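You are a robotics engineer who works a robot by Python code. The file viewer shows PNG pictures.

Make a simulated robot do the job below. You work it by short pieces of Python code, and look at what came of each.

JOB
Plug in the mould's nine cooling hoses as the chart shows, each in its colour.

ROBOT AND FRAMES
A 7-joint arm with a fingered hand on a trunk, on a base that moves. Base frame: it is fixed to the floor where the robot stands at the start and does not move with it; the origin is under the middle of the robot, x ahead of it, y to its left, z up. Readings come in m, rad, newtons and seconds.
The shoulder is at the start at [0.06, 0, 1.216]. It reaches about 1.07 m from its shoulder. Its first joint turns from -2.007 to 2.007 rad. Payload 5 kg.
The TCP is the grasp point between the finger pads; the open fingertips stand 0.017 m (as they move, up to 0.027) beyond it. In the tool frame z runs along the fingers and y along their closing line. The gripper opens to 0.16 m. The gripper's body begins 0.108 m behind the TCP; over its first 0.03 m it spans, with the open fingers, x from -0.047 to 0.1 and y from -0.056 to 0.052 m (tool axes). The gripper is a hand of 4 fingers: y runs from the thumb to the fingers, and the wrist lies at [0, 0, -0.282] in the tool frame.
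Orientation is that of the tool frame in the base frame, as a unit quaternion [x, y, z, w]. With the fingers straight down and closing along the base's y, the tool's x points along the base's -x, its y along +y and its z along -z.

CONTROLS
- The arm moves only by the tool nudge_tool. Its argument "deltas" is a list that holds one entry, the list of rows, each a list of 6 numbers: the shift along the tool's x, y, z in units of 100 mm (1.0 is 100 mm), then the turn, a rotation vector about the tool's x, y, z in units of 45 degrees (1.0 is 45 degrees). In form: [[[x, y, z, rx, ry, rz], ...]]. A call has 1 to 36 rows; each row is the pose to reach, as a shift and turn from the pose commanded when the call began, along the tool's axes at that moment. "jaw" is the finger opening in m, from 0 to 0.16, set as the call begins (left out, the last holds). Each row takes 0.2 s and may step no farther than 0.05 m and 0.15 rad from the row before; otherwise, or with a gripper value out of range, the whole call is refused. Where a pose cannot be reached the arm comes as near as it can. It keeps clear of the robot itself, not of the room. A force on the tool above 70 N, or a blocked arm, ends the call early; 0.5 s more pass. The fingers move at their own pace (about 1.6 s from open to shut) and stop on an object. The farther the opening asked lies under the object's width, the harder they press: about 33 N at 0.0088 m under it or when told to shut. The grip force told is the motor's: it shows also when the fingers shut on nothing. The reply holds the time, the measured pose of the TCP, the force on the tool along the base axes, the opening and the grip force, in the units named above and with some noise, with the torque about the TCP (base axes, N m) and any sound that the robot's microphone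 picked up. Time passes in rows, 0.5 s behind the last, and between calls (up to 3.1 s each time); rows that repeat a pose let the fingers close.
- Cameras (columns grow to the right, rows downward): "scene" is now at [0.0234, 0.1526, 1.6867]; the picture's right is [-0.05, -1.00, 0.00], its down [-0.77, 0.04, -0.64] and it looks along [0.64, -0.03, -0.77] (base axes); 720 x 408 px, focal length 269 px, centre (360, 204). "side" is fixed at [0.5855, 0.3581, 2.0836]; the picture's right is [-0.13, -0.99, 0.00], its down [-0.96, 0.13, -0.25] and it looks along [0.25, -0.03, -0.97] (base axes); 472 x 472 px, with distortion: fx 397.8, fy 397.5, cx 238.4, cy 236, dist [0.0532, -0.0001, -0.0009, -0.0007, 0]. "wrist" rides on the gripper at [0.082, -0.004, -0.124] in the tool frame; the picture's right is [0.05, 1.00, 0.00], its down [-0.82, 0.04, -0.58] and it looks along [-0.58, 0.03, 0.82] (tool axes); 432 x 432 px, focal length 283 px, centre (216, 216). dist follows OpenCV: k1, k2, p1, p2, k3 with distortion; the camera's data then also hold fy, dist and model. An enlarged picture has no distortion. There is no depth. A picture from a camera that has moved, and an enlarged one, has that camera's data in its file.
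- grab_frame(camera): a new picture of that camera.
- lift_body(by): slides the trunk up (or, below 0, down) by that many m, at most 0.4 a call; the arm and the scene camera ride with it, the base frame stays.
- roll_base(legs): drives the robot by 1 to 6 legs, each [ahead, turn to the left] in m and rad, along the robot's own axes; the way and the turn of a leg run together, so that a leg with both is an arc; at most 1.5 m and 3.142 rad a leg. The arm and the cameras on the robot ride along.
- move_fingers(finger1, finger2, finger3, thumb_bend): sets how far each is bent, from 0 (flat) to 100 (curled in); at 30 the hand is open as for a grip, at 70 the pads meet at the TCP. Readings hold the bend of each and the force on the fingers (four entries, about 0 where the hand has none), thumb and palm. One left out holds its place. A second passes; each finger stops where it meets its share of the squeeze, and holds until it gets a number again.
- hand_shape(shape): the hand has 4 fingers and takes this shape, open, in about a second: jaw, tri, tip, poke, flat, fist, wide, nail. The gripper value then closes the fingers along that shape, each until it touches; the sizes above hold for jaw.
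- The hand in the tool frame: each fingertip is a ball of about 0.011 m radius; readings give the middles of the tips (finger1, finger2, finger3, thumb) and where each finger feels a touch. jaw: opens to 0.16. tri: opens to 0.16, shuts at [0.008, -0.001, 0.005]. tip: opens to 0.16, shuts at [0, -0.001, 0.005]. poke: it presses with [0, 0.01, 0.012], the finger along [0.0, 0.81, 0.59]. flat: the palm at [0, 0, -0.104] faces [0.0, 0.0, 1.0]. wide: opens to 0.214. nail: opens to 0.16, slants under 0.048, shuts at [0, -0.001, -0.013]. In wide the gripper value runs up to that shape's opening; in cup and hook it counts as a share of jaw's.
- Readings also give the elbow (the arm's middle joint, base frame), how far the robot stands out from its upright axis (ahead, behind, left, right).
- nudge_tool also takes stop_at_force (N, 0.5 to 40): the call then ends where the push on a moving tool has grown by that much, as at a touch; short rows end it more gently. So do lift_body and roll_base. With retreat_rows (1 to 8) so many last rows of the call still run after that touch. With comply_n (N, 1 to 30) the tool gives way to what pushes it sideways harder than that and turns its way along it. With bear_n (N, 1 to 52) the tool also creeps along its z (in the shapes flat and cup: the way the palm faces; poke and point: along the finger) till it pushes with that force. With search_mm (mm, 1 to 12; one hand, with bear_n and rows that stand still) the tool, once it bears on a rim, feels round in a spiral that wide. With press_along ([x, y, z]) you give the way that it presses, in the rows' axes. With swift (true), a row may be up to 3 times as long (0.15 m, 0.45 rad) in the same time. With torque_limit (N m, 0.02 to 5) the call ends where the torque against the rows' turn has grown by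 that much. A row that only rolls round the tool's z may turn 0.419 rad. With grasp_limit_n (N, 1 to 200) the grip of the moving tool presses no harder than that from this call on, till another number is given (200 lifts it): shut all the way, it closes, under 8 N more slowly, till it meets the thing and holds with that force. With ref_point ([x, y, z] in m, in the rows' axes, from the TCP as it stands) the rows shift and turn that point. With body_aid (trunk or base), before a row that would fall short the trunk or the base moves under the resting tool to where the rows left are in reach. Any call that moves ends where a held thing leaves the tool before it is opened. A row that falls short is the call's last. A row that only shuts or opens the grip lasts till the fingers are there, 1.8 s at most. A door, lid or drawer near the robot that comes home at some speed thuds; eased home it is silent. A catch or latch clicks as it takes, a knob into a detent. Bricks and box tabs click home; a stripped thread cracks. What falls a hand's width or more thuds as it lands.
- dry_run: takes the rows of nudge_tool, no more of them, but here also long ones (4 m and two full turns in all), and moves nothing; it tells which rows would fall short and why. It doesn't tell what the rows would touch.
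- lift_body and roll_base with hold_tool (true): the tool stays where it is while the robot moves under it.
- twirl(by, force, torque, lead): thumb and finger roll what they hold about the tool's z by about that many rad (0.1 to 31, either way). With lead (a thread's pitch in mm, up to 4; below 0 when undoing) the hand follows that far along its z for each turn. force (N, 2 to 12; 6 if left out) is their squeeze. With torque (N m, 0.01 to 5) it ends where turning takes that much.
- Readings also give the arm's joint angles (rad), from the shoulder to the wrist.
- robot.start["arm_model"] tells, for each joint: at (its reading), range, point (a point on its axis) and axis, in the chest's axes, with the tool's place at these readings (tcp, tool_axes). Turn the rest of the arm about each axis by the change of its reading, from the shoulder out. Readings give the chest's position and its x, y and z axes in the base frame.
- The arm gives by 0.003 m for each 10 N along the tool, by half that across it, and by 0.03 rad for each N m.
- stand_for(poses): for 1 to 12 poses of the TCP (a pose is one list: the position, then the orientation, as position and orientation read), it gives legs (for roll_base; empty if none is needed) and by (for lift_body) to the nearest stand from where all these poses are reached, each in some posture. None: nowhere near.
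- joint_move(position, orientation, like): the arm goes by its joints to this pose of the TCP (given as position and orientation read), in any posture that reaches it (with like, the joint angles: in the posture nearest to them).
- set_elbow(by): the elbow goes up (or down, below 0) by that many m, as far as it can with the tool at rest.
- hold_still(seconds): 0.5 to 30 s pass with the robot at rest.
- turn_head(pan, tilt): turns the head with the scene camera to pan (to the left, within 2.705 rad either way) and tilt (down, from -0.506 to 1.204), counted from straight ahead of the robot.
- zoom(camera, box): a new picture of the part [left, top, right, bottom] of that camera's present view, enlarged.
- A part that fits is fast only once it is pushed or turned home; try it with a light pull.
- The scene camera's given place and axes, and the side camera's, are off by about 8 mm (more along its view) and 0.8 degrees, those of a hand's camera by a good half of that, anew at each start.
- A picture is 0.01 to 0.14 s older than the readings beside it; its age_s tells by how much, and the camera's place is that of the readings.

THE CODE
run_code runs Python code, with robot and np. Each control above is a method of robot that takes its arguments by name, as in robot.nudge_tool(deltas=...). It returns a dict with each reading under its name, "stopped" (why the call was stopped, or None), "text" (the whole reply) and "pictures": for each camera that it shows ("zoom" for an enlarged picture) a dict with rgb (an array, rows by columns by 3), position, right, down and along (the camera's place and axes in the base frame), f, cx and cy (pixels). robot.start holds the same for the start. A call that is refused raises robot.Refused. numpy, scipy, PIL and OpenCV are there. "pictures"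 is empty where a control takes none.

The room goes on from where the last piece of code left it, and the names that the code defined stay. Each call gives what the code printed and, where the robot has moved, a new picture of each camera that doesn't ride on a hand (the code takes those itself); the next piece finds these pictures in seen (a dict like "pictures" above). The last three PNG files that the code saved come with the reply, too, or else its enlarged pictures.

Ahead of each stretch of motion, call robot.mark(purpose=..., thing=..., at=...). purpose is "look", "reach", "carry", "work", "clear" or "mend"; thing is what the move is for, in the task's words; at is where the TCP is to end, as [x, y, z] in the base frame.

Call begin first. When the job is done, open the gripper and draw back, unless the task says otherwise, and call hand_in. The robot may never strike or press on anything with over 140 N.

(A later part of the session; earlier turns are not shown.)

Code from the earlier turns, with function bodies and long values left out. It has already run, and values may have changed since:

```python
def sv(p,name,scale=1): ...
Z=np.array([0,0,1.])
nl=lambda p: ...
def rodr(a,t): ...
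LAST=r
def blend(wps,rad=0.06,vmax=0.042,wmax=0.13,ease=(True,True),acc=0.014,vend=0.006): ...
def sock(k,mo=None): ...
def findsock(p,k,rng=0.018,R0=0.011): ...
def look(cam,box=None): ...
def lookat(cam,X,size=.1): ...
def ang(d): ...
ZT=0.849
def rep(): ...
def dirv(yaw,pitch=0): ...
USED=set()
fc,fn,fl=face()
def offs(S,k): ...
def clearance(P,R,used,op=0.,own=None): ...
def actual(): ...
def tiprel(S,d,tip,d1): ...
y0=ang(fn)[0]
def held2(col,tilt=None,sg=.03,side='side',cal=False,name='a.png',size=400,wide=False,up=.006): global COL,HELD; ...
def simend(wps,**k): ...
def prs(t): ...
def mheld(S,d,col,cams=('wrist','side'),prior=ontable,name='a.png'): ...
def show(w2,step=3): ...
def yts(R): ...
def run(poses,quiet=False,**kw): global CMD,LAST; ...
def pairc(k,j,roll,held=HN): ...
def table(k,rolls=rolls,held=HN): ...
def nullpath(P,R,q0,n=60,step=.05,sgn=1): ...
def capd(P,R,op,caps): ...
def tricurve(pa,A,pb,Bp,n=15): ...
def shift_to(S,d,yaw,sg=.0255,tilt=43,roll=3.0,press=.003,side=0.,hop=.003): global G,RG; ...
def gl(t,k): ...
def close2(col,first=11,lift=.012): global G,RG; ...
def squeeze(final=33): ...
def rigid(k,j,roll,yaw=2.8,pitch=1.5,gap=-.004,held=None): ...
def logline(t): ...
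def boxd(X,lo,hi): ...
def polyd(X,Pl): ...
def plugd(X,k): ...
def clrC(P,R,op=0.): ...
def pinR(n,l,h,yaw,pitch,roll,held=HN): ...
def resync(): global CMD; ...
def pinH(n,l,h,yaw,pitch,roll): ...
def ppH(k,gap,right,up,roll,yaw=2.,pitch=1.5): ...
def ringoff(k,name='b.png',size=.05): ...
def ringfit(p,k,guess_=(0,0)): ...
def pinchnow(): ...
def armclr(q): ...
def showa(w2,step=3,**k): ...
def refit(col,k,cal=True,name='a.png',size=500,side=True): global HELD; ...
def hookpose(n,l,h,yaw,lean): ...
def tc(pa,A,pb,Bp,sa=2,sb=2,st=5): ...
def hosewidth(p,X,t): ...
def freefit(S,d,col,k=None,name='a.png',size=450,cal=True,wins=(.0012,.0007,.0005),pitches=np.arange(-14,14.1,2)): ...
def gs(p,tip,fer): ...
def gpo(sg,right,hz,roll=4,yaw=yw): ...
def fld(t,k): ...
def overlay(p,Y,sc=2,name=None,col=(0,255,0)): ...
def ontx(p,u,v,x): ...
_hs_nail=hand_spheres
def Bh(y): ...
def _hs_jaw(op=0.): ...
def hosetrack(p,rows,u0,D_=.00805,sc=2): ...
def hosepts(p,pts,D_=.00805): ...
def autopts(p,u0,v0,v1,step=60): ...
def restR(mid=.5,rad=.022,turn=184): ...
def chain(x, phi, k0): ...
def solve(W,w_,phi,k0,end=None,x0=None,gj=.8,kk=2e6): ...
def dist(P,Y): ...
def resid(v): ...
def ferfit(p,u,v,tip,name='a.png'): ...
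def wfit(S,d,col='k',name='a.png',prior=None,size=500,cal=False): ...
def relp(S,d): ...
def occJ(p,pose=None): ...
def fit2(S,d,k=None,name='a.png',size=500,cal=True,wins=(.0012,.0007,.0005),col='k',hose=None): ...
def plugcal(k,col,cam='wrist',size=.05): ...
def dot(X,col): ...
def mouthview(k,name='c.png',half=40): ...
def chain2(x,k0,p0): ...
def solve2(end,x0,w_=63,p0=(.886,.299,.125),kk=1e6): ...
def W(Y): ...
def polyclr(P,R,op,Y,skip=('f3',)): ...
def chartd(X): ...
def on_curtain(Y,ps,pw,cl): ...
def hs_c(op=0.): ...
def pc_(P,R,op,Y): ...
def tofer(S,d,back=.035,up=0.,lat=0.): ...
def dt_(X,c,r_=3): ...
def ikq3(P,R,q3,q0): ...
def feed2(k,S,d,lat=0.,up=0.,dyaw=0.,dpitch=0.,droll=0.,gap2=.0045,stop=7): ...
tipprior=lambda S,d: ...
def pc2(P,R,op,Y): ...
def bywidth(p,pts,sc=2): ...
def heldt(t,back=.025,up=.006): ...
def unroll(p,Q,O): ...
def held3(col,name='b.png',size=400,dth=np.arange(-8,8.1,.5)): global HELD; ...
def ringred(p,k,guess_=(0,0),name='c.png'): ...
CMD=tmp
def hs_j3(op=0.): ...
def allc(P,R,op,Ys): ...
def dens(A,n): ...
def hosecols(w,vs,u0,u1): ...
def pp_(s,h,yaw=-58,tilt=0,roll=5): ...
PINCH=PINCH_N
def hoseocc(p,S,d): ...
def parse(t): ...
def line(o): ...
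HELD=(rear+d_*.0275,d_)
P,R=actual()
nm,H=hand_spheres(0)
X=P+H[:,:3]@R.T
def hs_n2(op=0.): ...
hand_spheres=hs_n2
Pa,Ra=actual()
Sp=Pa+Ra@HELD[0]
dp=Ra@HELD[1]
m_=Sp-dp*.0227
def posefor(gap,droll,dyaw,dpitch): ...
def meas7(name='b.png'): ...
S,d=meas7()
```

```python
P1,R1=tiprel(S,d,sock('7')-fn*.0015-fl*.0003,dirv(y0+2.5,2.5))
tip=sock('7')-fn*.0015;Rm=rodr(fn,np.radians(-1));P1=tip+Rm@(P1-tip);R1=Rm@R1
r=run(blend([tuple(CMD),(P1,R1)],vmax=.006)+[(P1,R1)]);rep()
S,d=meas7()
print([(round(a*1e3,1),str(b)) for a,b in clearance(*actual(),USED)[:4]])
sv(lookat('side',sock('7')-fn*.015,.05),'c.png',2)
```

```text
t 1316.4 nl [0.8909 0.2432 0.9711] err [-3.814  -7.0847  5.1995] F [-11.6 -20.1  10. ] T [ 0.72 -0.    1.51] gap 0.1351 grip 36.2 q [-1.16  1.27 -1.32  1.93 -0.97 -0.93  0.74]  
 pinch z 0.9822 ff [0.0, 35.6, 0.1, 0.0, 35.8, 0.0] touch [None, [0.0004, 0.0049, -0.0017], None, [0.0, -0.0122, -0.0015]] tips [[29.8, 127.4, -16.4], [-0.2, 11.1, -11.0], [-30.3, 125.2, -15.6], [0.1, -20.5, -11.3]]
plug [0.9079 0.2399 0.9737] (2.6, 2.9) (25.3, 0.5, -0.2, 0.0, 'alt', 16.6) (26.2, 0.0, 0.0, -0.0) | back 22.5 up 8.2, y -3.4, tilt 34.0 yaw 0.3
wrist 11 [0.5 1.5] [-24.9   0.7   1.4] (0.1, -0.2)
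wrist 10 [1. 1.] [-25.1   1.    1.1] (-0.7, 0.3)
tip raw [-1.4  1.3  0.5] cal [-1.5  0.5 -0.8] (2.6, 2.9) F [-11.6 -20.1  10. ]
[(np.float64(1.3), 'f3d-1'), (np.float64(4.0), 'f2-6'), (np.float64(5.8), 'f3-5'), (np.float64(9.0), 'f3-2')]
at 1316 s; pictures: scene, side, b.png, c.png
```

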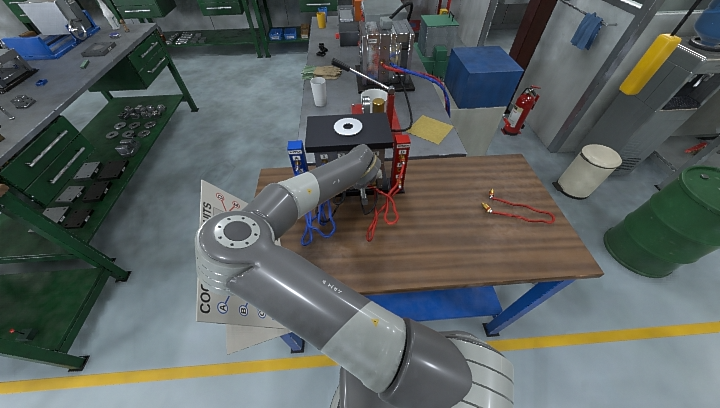

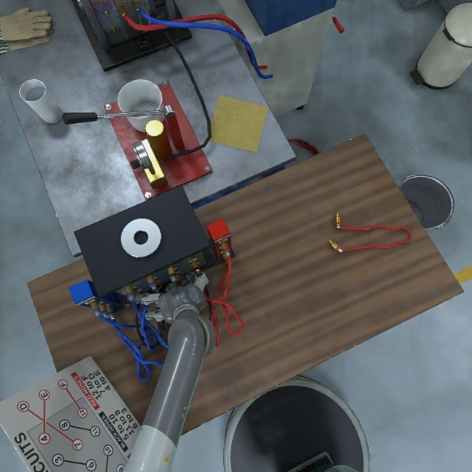

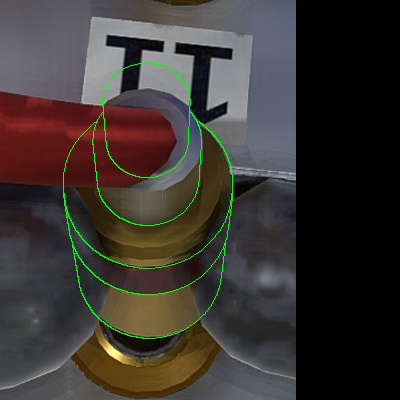

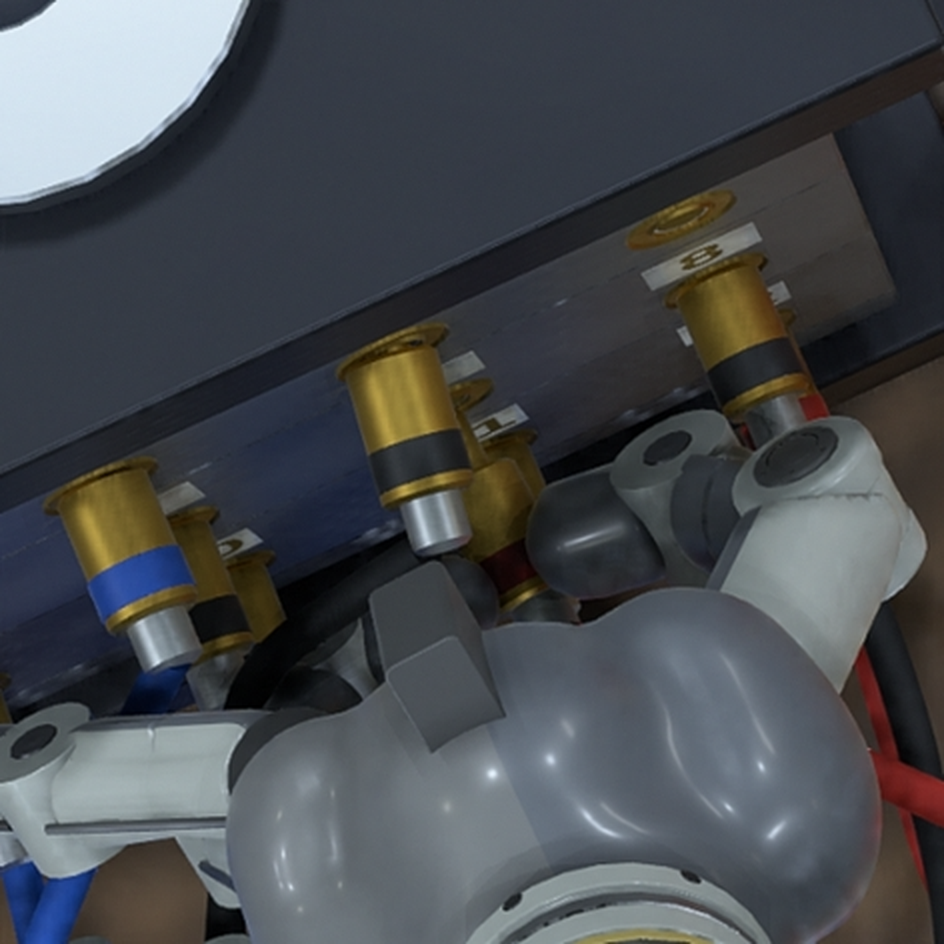

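```python
robot.mark(purpose='work',thing='red plug into port 7',at=(CMD[0]+fn*.017).tolist())
Pc,Rc=CMD;M=sock('7')-fn*.03
def stepto(fwd,lat,up,droll=0,dyaw=0,dpitch=0,Pc=None,Rc=None,M=None):
    Rm=rodr(fn,np.radians(droll))@rodr(Z,np.radians(dyaw))@rodr(fl,-np.radians(dpitch));return M+Rm@(Pc-M)+fn*fwd+fl*lat+Z*up,Rm@Rc
ps=[stepto(f_,l_,u_,dr,Pc=Pc,Rc=Rc,M=M) for f_,l_,u_,dr in [(.001,-.0008,.0008,0),(.003,-.0012,.0008,-.3),(.0055,-.0016,.0009,-.7),(.008,-.002,.001,-1),(.008,-.002,.001,-1)]]
r=run(ps);rep()
S,d=meas7();print('gap',offs(S,'7'))
print([(round(a*1e3,1),str(b)) for a,b in clearance(*actual(),USED)[:4]])
sv(lookat('side',sock('7')-fn*.015,.05),'c.png',2)
```

```text
t 1317.4 nl [0.8966 0.2408 0.9727] err [-6.0615 -7.295   5.9893] F [-18.6 -18.5   9.5] T [ 0.66 -0.05  1.8 ] gap 0.1374 grip 34.8 q [-1.15  1.28 -1.32  1.9  -1.   -0.92  0.75]  
 pinch z 0.9827 ff [0.0, 34.7, 0.1, 0.1, 35.7, 0.0] touch [None, [0.0016, 0.0037, -0.0017], None, [0.0004, -0.0126, -0.0018]] tips [[30.0, 129.1, -19.0], [-0.2, 11.1, -11.0], [-30.3, 125.2, -15.6], [-0.3, -21.2, -11.9]]
plug [0.9131 0.2386 0.9743] (3.4, 3.1) (24.7, 0.5, -0.2, 0.0, 'alt', 17.9) (25.7, 0.0, 0.0, -0.0) | back 22.5 up 8.7, y -3.6, tilt 33.6 yaw 0.3
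wrist 11 [1.  1.5] [-24.9   1.    1.1] (-0.7, 0.7)
wrist 10 [1.5 1. ] [-25.    1.4   0.8] (-1.2, -0.3)
tip raw [3.8 0.2 1.1] cal [ 3.7 -1.   0.2] (3.4, 3.1) F [-18.6 -18.5   9.5]
gap [-10.3  -1.9  -0.6]
[(np.float64(3.2), 'f3d-1'), (np.float64(3.3), 'f3-5'), (np.float64(4.6), 'f2-6'), (np.float64(5.6), 'f3-2')]
at 1318 s; pictures: scene, side, b.png, c.png
```

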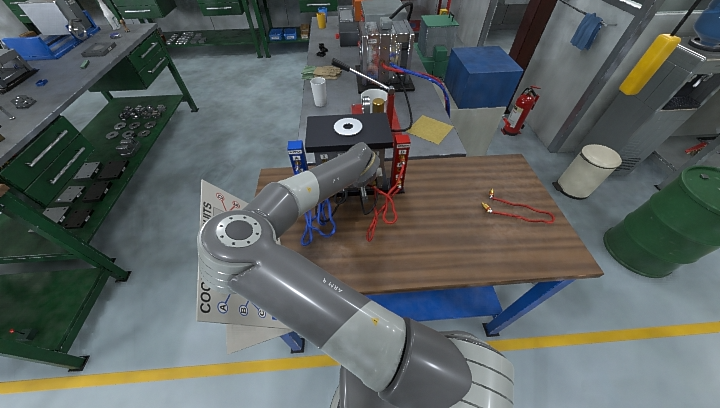

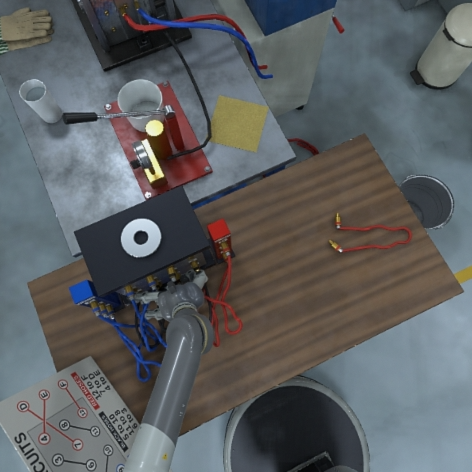

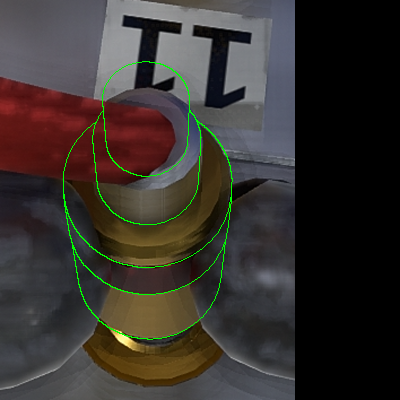

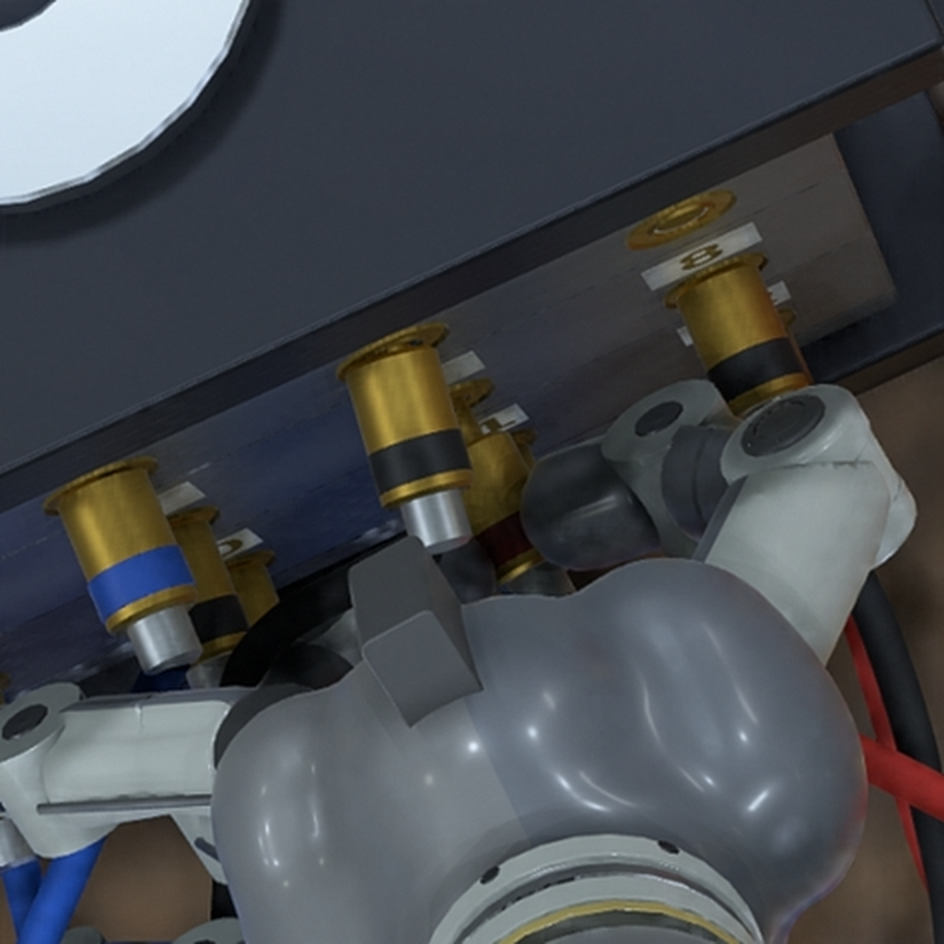

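```python
Pc,Rc=CMD;M=Pc+Rc@PINCH
ps=[stepto(f_,l_,u_,0,0,dp,Pc=Pc,Rc=Rc,M=M) for f_,l_,u_,dp in [(.002,.0008,.0003,0),(.0045,.0014,.0006,.5),(.007,.0017,.001,2),(.0085,.0018,.0013,3.5),(.0085,.0018,.0013,3.5)]]
r=run(ps);rep()
S,d=meas7();print('gap',offs(S,'7'))
print([(round(a*1e3,1),str(b)) for a,b in clearance(*actual(),USED)[:4]])
sv(lookat('side',sock('7')-fn*.015,.05),'c.png',2)
```

```text
t 1318.7 nl [0.9003 0.2425 0.9745] err [-11.5105  -7.4102   5.9966] F [-30.2 -23.1   5.9] T [0.66 0.12 2.02] gap 0.1402 grip 37.5 q [-1.17  1.31 -1.33  1.93 -0.88 -0.92  0.68]  
 pinch z 0.9839 ff [0.0, 35.4, 0.1, 0.0, 39.5, 0.0] touch [None, [0.0008, 0.0042, -0.0015], None, [-0.0001, -0.0126, -0.0025]] tips [[30.1, 131.5, -21.3], [-0.2, 11.1, -11.0], [-30.3, 125.2, -15.6], [-0.3, -21.2, -11.9]]
plug [0.916  0.2387 0.9754] (3.8, 2.2) (20.6, -4.5, 0.3, 0.0, 'alt', 15.2) (21.4, 0.0, 0.0, -0.0) | back 23.1 up 8.5, y -3.8, tilt 37.8 yaw 0.5
wrist 11 [0. 1.] [-25.1   0.1   1.1] (0.1, 0.0)
wrist 10 [1.5 0.5] [-26.3   0.8   1.5] (-0.8, 0.0)
tip raw [6.6 0.4 2. ] cal [ 7.3 -0.1  0.7] (3.8, 2.2) F [-30.2 -23.1   5.9]
gap [-6.6 -1.1  0.1]
[(np.float64(1.0), 'f3d-1'), (np.float64(4.3), 'f2-6'), (np.float64(5.9), 'f3-5'), (np.float64(6.8), 'thd-8')]
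at 1319 s; pictures: scene, side, b.png, c.png
```

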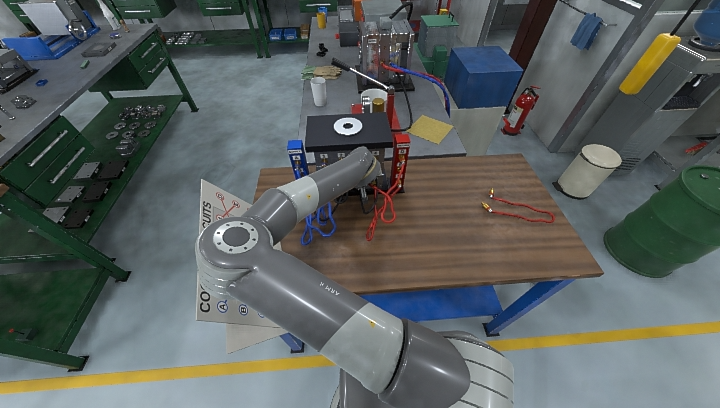

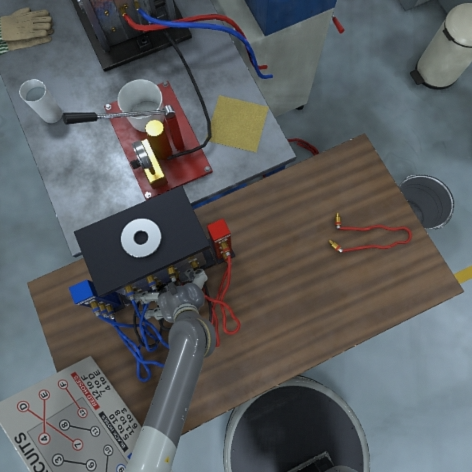

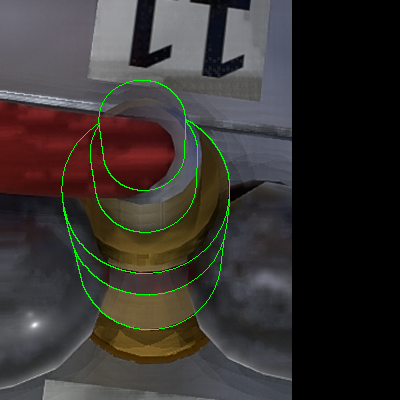

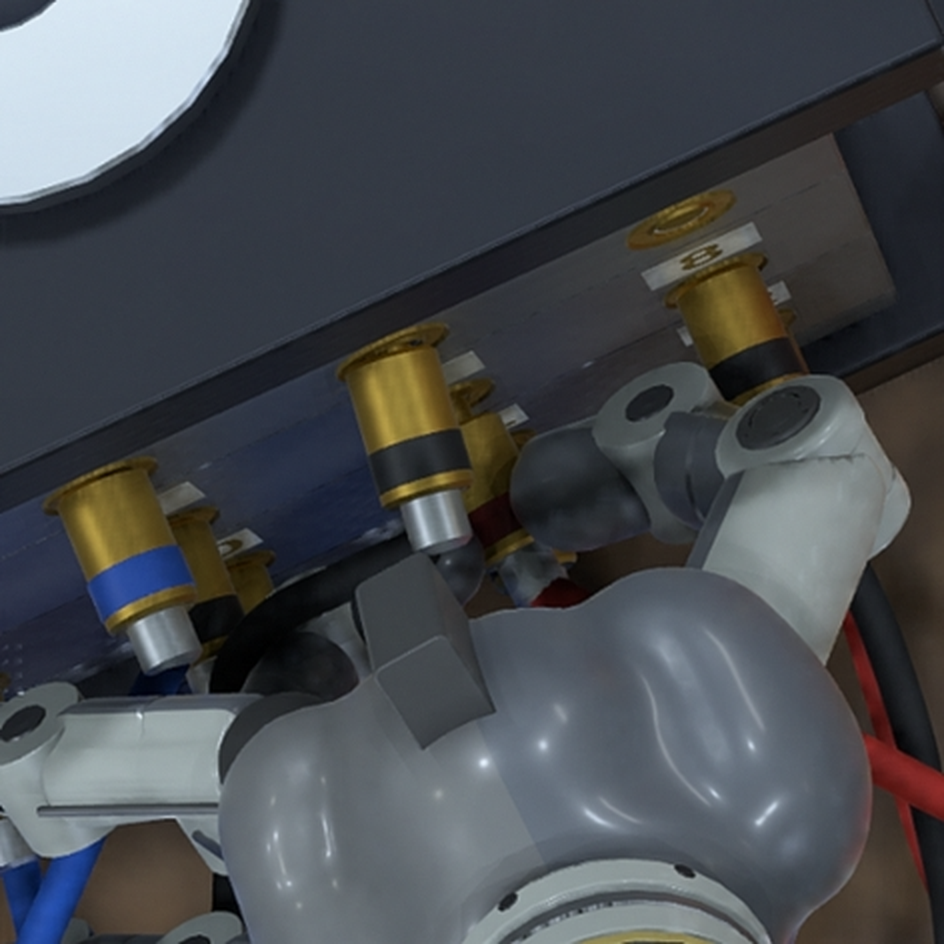

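```python
Pc,Rc=CMD;M=Pc+Rc@PINCH
ps=[stepto(f_,l_,u_,0,0,0,Pc=Pc,Rc=Rc,M=M) for f_,l_,u_ in [(.003,-.001,-.0003),(.007,-.002,-.0006),(.011,-.0025,-.001),(.0135,-.003,-.001)]]
r=run(ps);rep();print(r.get('heard'))
S,d=meas7();print('gap',offs(S,'7'))
sv(lookat('side',sock('7')-fn*.015,.05),'c.png',2)
```

```text
t 1320.0 nl [0.9079 0.2422 0.9745] err [-17.4042  -4.6038   6.9966] F [-44.  -15.1  10.9] T [ 0.46 -0.16  2.5 ] gap 0.1436 grip 38.3 q [-1.14  1.31 -1.32  1.9  -0.88 -0.92  0.66]  
 pinch z 0.9843 ff [0.1, 40.4, 0.0, 0.0, 36.1, 0.0] touch [None, [0.0029, 0.0029, -0.0029], None, [0.0009, -0.014, -0.0019]] tips [[29.3, 133.2, -23.8], [-0.3, 10.9, -12.3], [-30.4, 124.6, -14.4], [-0.2, -21.7, -11.9]]
None
plug [0.9268 0.2388 0.9736] (4.8, 2.5) (22.1, 0.0, -2.3, -1.5, 'alt', 16.3) (22.8, 0.0, 0.0, -0.0) | back 23.5 up 11.5, y -4.9, tilt 37.8 yaw 0.5
wrist 11 [0.5 2. ] [-24.5   0.5   1.5] (-0.9, 1.0)
wrist 10 [0.5 1.5] [-25.1   0.4   1.5] (-0.5, -0.0)
tip raw [17.4  0.8  0.3] cal [17.1  0.4 -1.3] (4.8, 2.5) F [-44.  -15.1  10.9]
gap [ 3.2 -0.8 -1.9]
at 1320 s; pictures: scene, side, b.png, c.png
```

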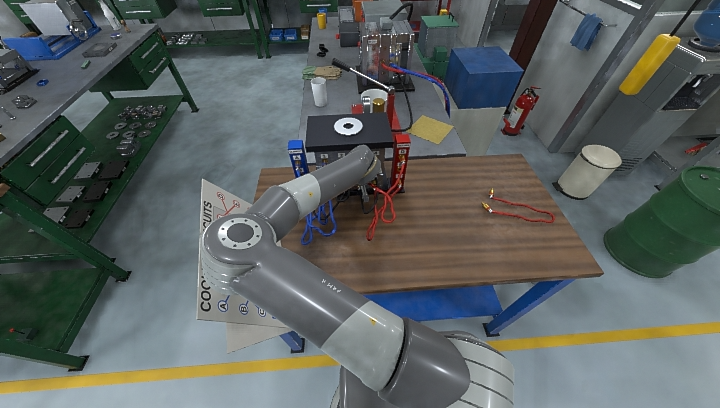

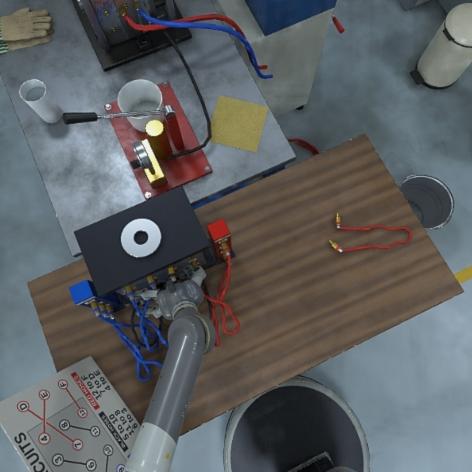

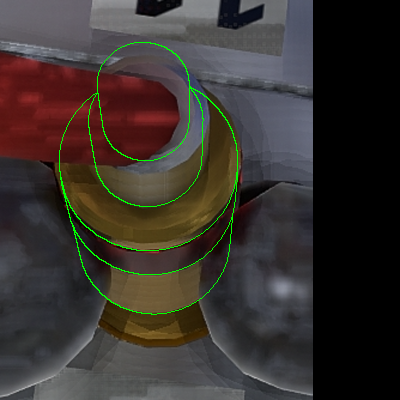

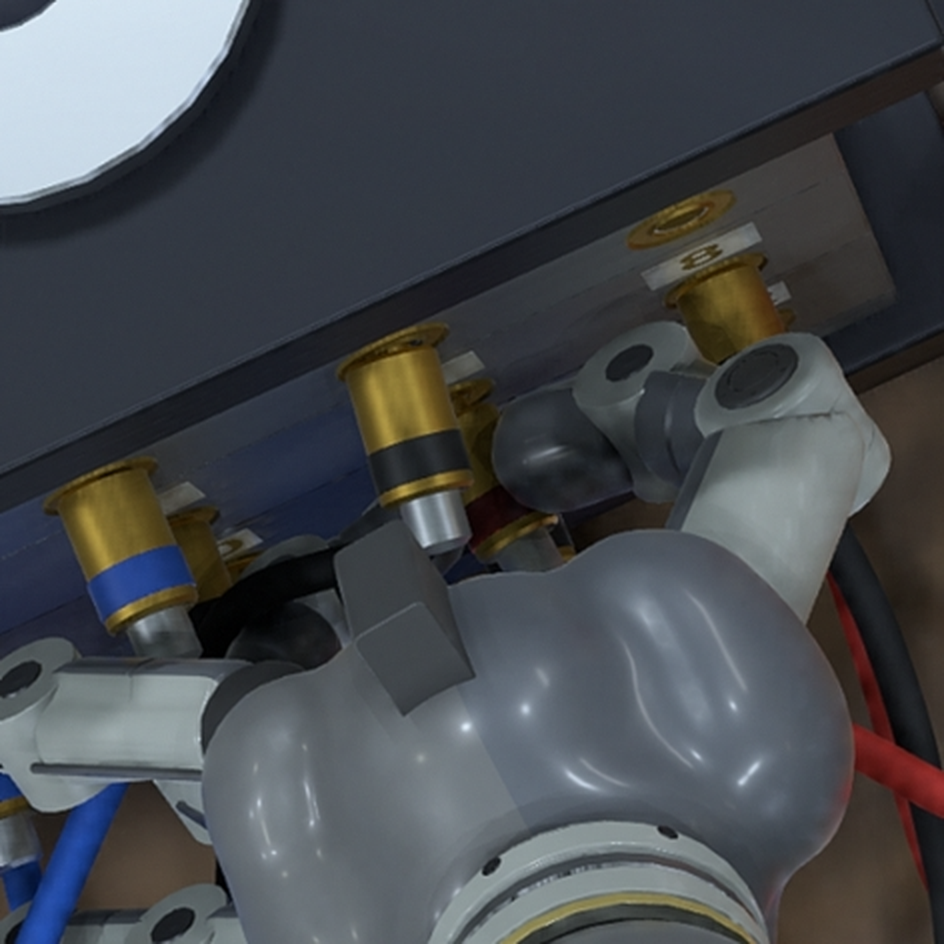

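```python
robot.mark(purpose='mend',thing='red plug in port 7',at=(CMD[0]-fn*.05).tolist())
Pc,Rc=CMD
r=run([(Pc-fn*.004+fl*.0005,Rc),(Pc-fn*.009+fl*.001,Rc)]);print(r['finger forces'])
Pc,Rc=CMD
r=run([(Pc+fl*.0005,Rc),(Pc+fl*.0015-fn*.002,Rc),(Pc+fl*.002-fn*.004,Rc)],jaw=.025);rep()
sv(lookat('wrist',sock('7')-fn*.03,.07),'a.png',1.5)
sv(lookat('side',sock('7')-fn*.015,.05),'c.png',2)
```

```text
t 1320.6 nl [0.9078 0.2419 0.9746] err [-8.5019 -5.9325  7.0966] F [-24.1 -17.2  10. ] T [ 0.47 -0.12  2.57] gap 0.1435 grip 28.4 q [-1.15  1.31 -1.32  1.92 -0.87 -0.91  0.64]  
[0.0, 28.0, 0.1, 0.0, 29.0, 0.1]
t 1322.5 nl [0.9057 0.2397 0.9748] err [ -6.6132 -10.213    7.2966] F [-18.5 -25.5  11.8] T [0.98 0.22 2.49] gap 0.0235 grip 0.1 q [-1.15  1.29 -1.32  1.92 -0.87 -0.92  0.65]  
 pinch z 0.9861 ff [0.0, 0.0, 0.0, 0.0, 0.2, 0.1] touch None tips [[30.1, 127.2, -17.8], [-0.1, 21.6, -12.1], [-30.4, 124.6, -14.4], [1.0, -25.4, -14.9]]
at 1323 s; pictures: scene, side, a.png, c.png
```

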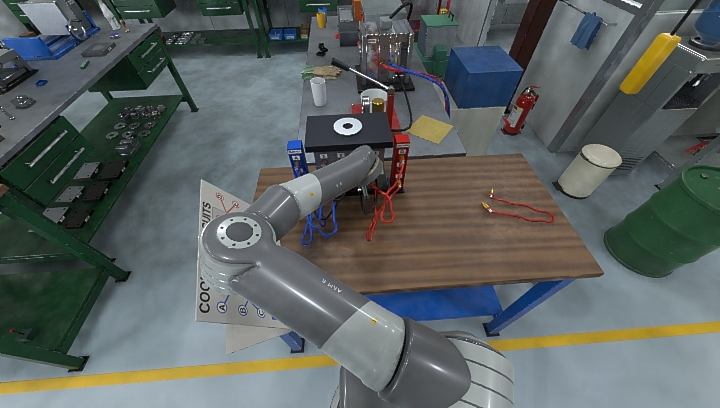

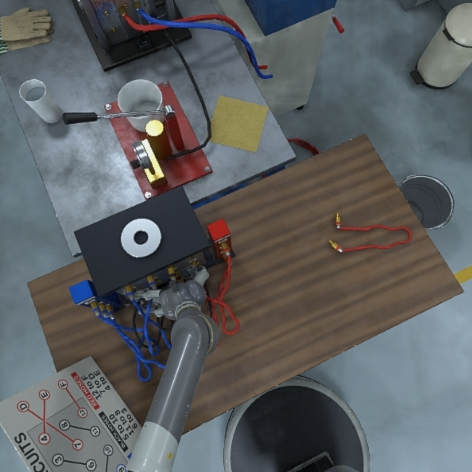

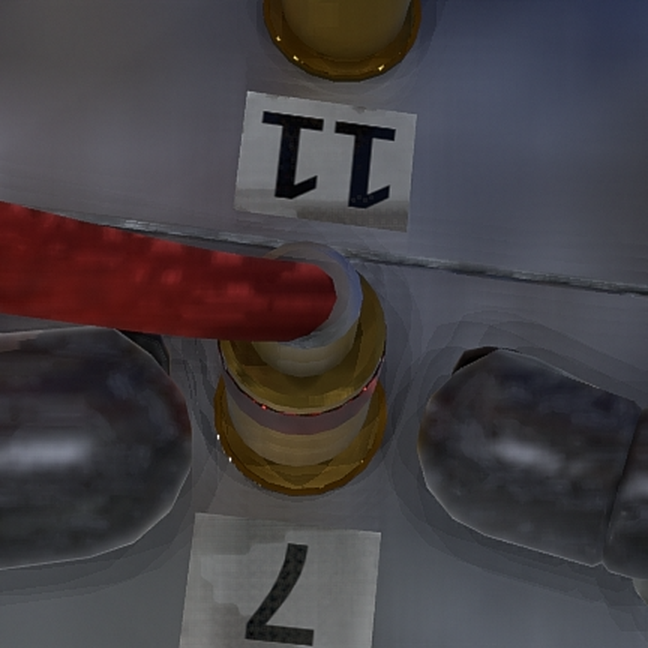

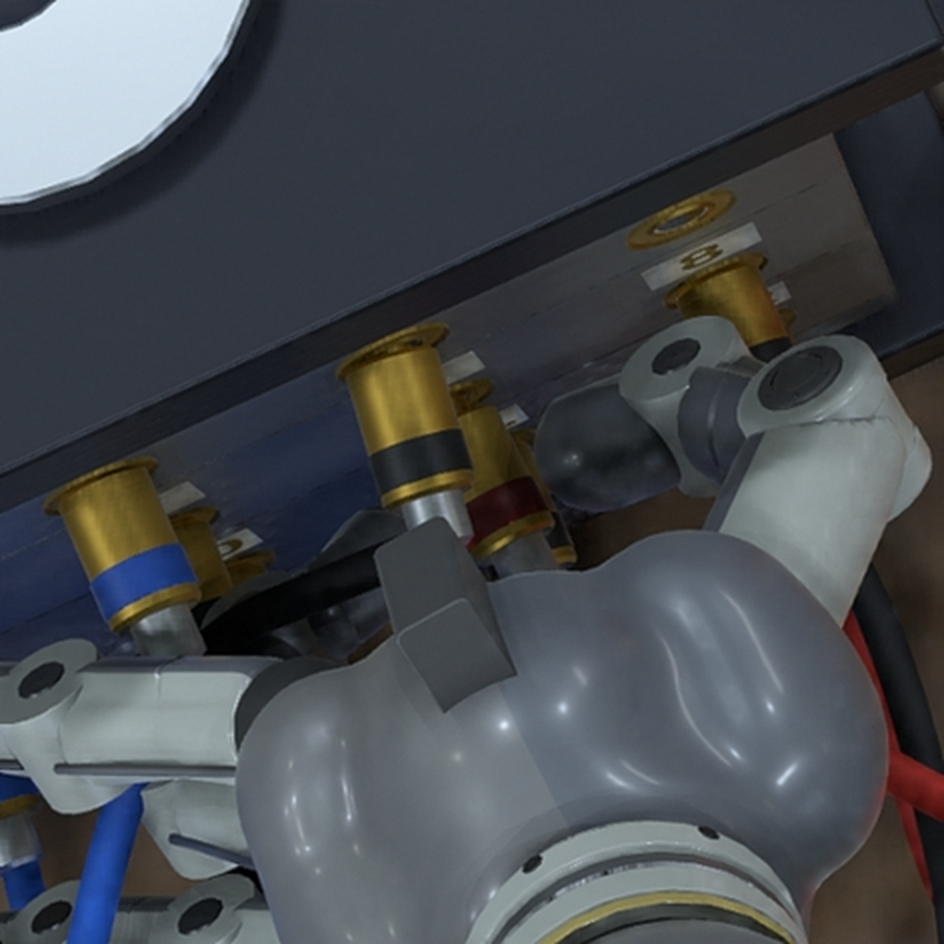

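```python
def relto7():
    P,R=actual();T=np.array(LAST['fingertips']);o=[]
    sh=np.mean([plugcal(k_,'k')[0] for k_ in ('11',)],0)
    for i in (1,3): o.append(offs(P+R@T[i]-sh,'7'))
    print('f2',o[0],'thumb',o[1],'yts',np.round(yts(R),1),'F',nl(np.array(LAST['force'])).round(1),[(round(a*1e3,1),str(b)) for a,b in clearance(P,R,USED,(T[1][1]-.0137))[:3]]);return o
relto7()
Pc,Rc=CMD;M=Pc+Rc@PINCH
ps=[stepto(f_,l_,u_,dr,dy,0,Pc=Pc,Rc=Rc,M=M) for f_,l_,u_,dr,dy in [(-.004,.0003,0,.3,.3),(-.009,.0006,0,.7,.8),(-.014,.001,0,1,1.2)]]
r=run(ps);rep();relto7()
sv(lookat('wrist',sock('7')-fn*.03,.07),'a.png',1.5)
sv(lookat('side',sock('7')-fn*.015,.05),'c.png',2)
```

```text
wrist 11 [0.5 1. ] [-24.7   0.6   0.6] (-0.3, 1.0)
f2 [-26.2  20.    8.6] thumb [-25.9 -26.9  12.5] yts [ 1.3 40.8 -5.5] F [-18.5 -25.5  11.8] [(np.float64(-0.6), 'f2-6'), (np.float64(0.0), 'thd-8'), (np.float64(0.1), 'f3d-1')]
t 1324.5 nl [0.8973 0.2381 0.9748] err [ -0.9957 -13.2123   7.2736] F [ -3.3 -29.8  13.1] T [1.22 0.57 1.17] gap 0.0259 grip 0.1 q [-1.16  1.29 -1.32  1.95 -0.85 -0.94  0.67]  
 pinch z 0.9846 ff [0.0, 0.0, 2.9, 0.0, 2.1, 0.0] touch [None, None, [-0.039, 0.1156, -0.0417], [0.0, -0.0539, -0.0059]] tips [[30.1, 129.7, -19.8], [0.2, 24.6, -10.1], [-30.3, 130.8, -21.2], [-0.3, -25.8, -13.3]]
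wrist 11 [0. 2.] [-24.8   0.1   1.8] (-0.0, 0.0)
f2 [-32.9  22.5   5.8] thumb [-32.5 -27.8  10. ] yts [ 0.1 40.2 -4.1] F [ -3.3 -29.8  13.1] [(np.float64(-1.0), 'thd-8'), (np.float64(-0.7), 'f3d-1'), (np.float64(2.0), 'f2-6')]
at 1324 s; pictures: scene, side, a.png, c.png
```

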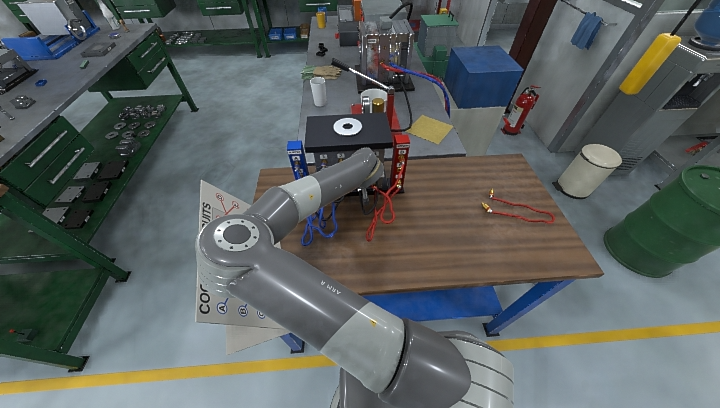

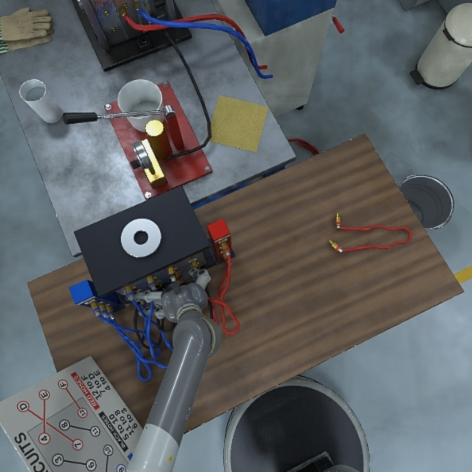

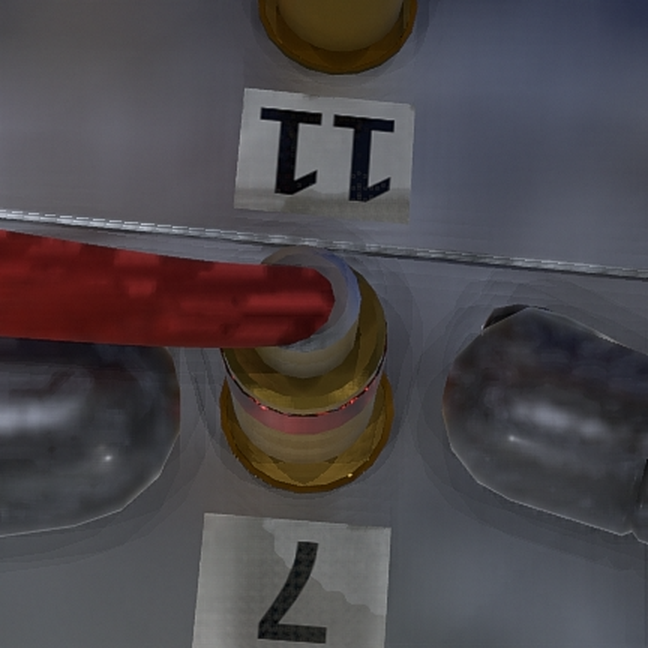

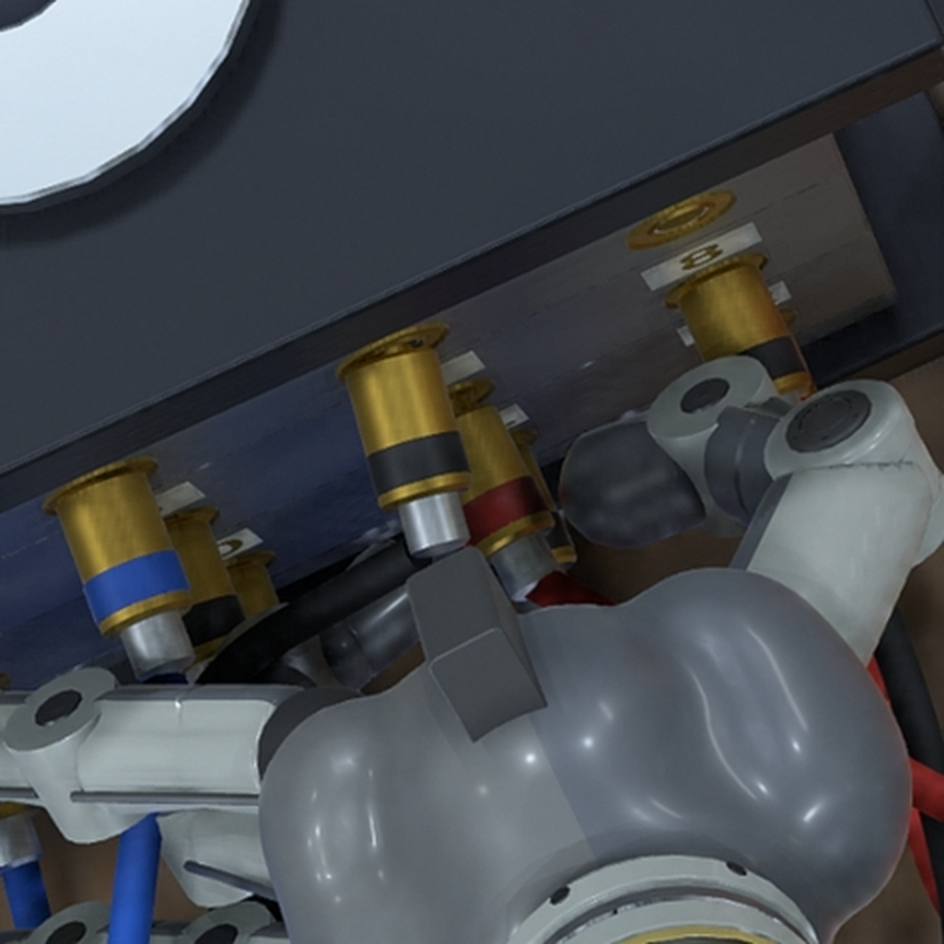

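```python
Pc,Rc=CMD;M=Pc+Rc@PINCH
ps=[stepto(f_,l_,u_,dr,dy,0,Pc=Pc,Rc=Rc,M=M) for f_,l_,u_,dr,dy in [(-.002,0,0,0,0),(-.0055,0,-.001,.3,.5),(-.009,0,-.0035,.6,1)]]
r=run(ps,jaw=.019);rep();relto7()
sv(lookat('wrist',sock('7')-fn*.03,.07),'a.png',1.5)
sv(lookat('side',sock('7')-fn*.015,.05),'c.png',2)
```

```text
t 1325.5 nl [0.89   0.2406 0.974 ] err [  0.7675 -10.9364   9.9567] F [ -2.1 -21.7  14. ] T [1.3  0.22 0.61] gap 0.0137 grip 0.0 q [-1.18  1.28 -1.32  1.98 -0.82 -0.94  0.65]  
 pinch z 0.9812 ff [0.0, 0.0, 0.0, 0.0, 0.0, 0.0] touch None tips [[30.1, 123.2, -13.9], [0.1, 15.6, -12.8], [-30.4, 124.9, -14.9], [-0.6, -22.0, -14.2]]
wrist 11 [0.5 1. ] [-24.9   0.5   1. ] (-0.3, -0.7)
f2 [-42.2  16.2   6.7] thumb [-40.8 -21.4   8.7] yts [ 0.3 40.5 -3.2] F [ -2.1 -21.7  14. ] [(np.float64(2.0), 'f3d-1'), (np.float64(5.6), 'f2-6'), (np.float64(5.9), 'th-8')]
at 1326 s; pictures: scene, side, a.png, c.png
```

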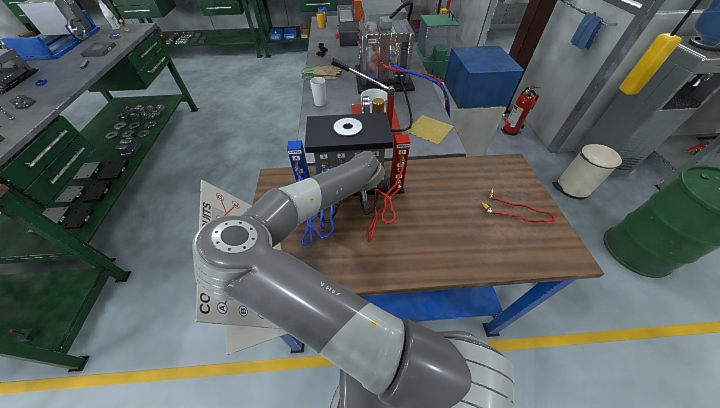

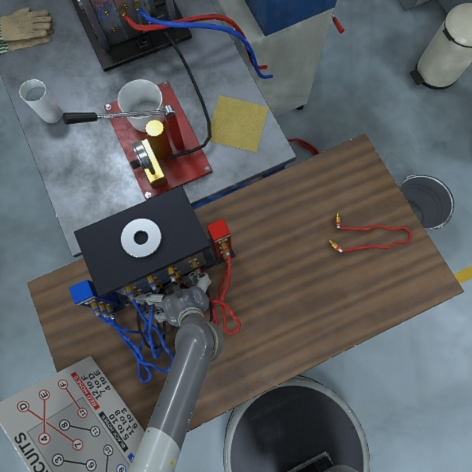

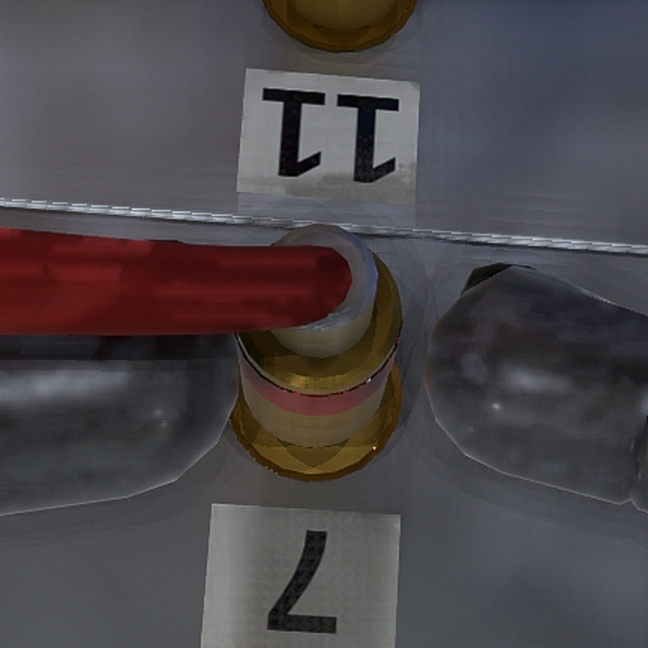

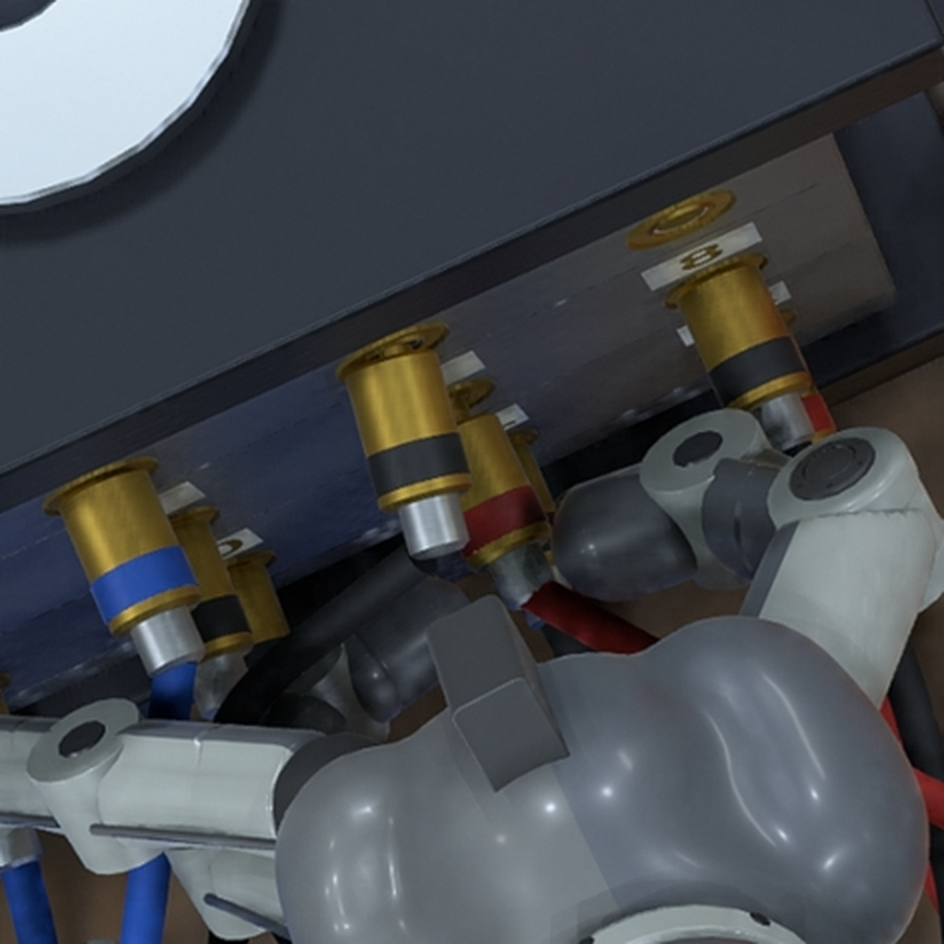

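```python
Pc,Rc=CMD;M=Pc+Rc@PINCH
ps=[stepto(f_,l_,u_,dr,dy,0,Pc=Pc,Rc=Rc,M=M) for f_,l_,u_,dr,dy in [(-.001,-.0005,-.002,.4,0),(-.002,-.0005,-.005,1,0),(-.002,-.0005,-.0075,1.5,0)]]
r=run(ps);rep();relto7()
sv(lookat('wrist',sock('7')-fn*.03,.07),'a.png',1.5)
sv(lookat('side',sock('7')-fn*.015,.05),'c.png',2)
```

```text
t 1327.6 nl [0.8893 0.2389 0.9681] err [  2.0864 -12.4831  11.5098] F [  2.3 -25.3  19.5] T [1.54 0.44 0.43] gap 0.0207 grip 0.0 q [-1.16  1.27 -1.3   1.99 -0.78 -0.96  0.64]  
 pinch z 0.9776 ff [0.0, 0.0, 0.0, 0.1, 0.5, 0.0] touch [None, None, None, [-0.002, -0.0552, -0.0099]] tips [[30.2, 124.9, -15.0], [0.3, 20.8, -11.5], [-30.2, 130.8, -21.3], [-0.6, -22.0, -14.2]]
wrist 11 [0.5 1.5] [-24.8   0.7   1.2] (-0.2, -0.4)
f2 [-43.   19.4   1.6] thumb [-42.5 -23.5   3.4] yts [-0.2 40.5 -1.3] F [  2.3 -25.3  19.5] [(np.float64(-2.3), 'th-8'), (np.float64(2.4), 'f2-6'), (np.float64(3.0), 'f3d-1')]
at 1328 s; pictures: scene, side, a.png, c.png
```

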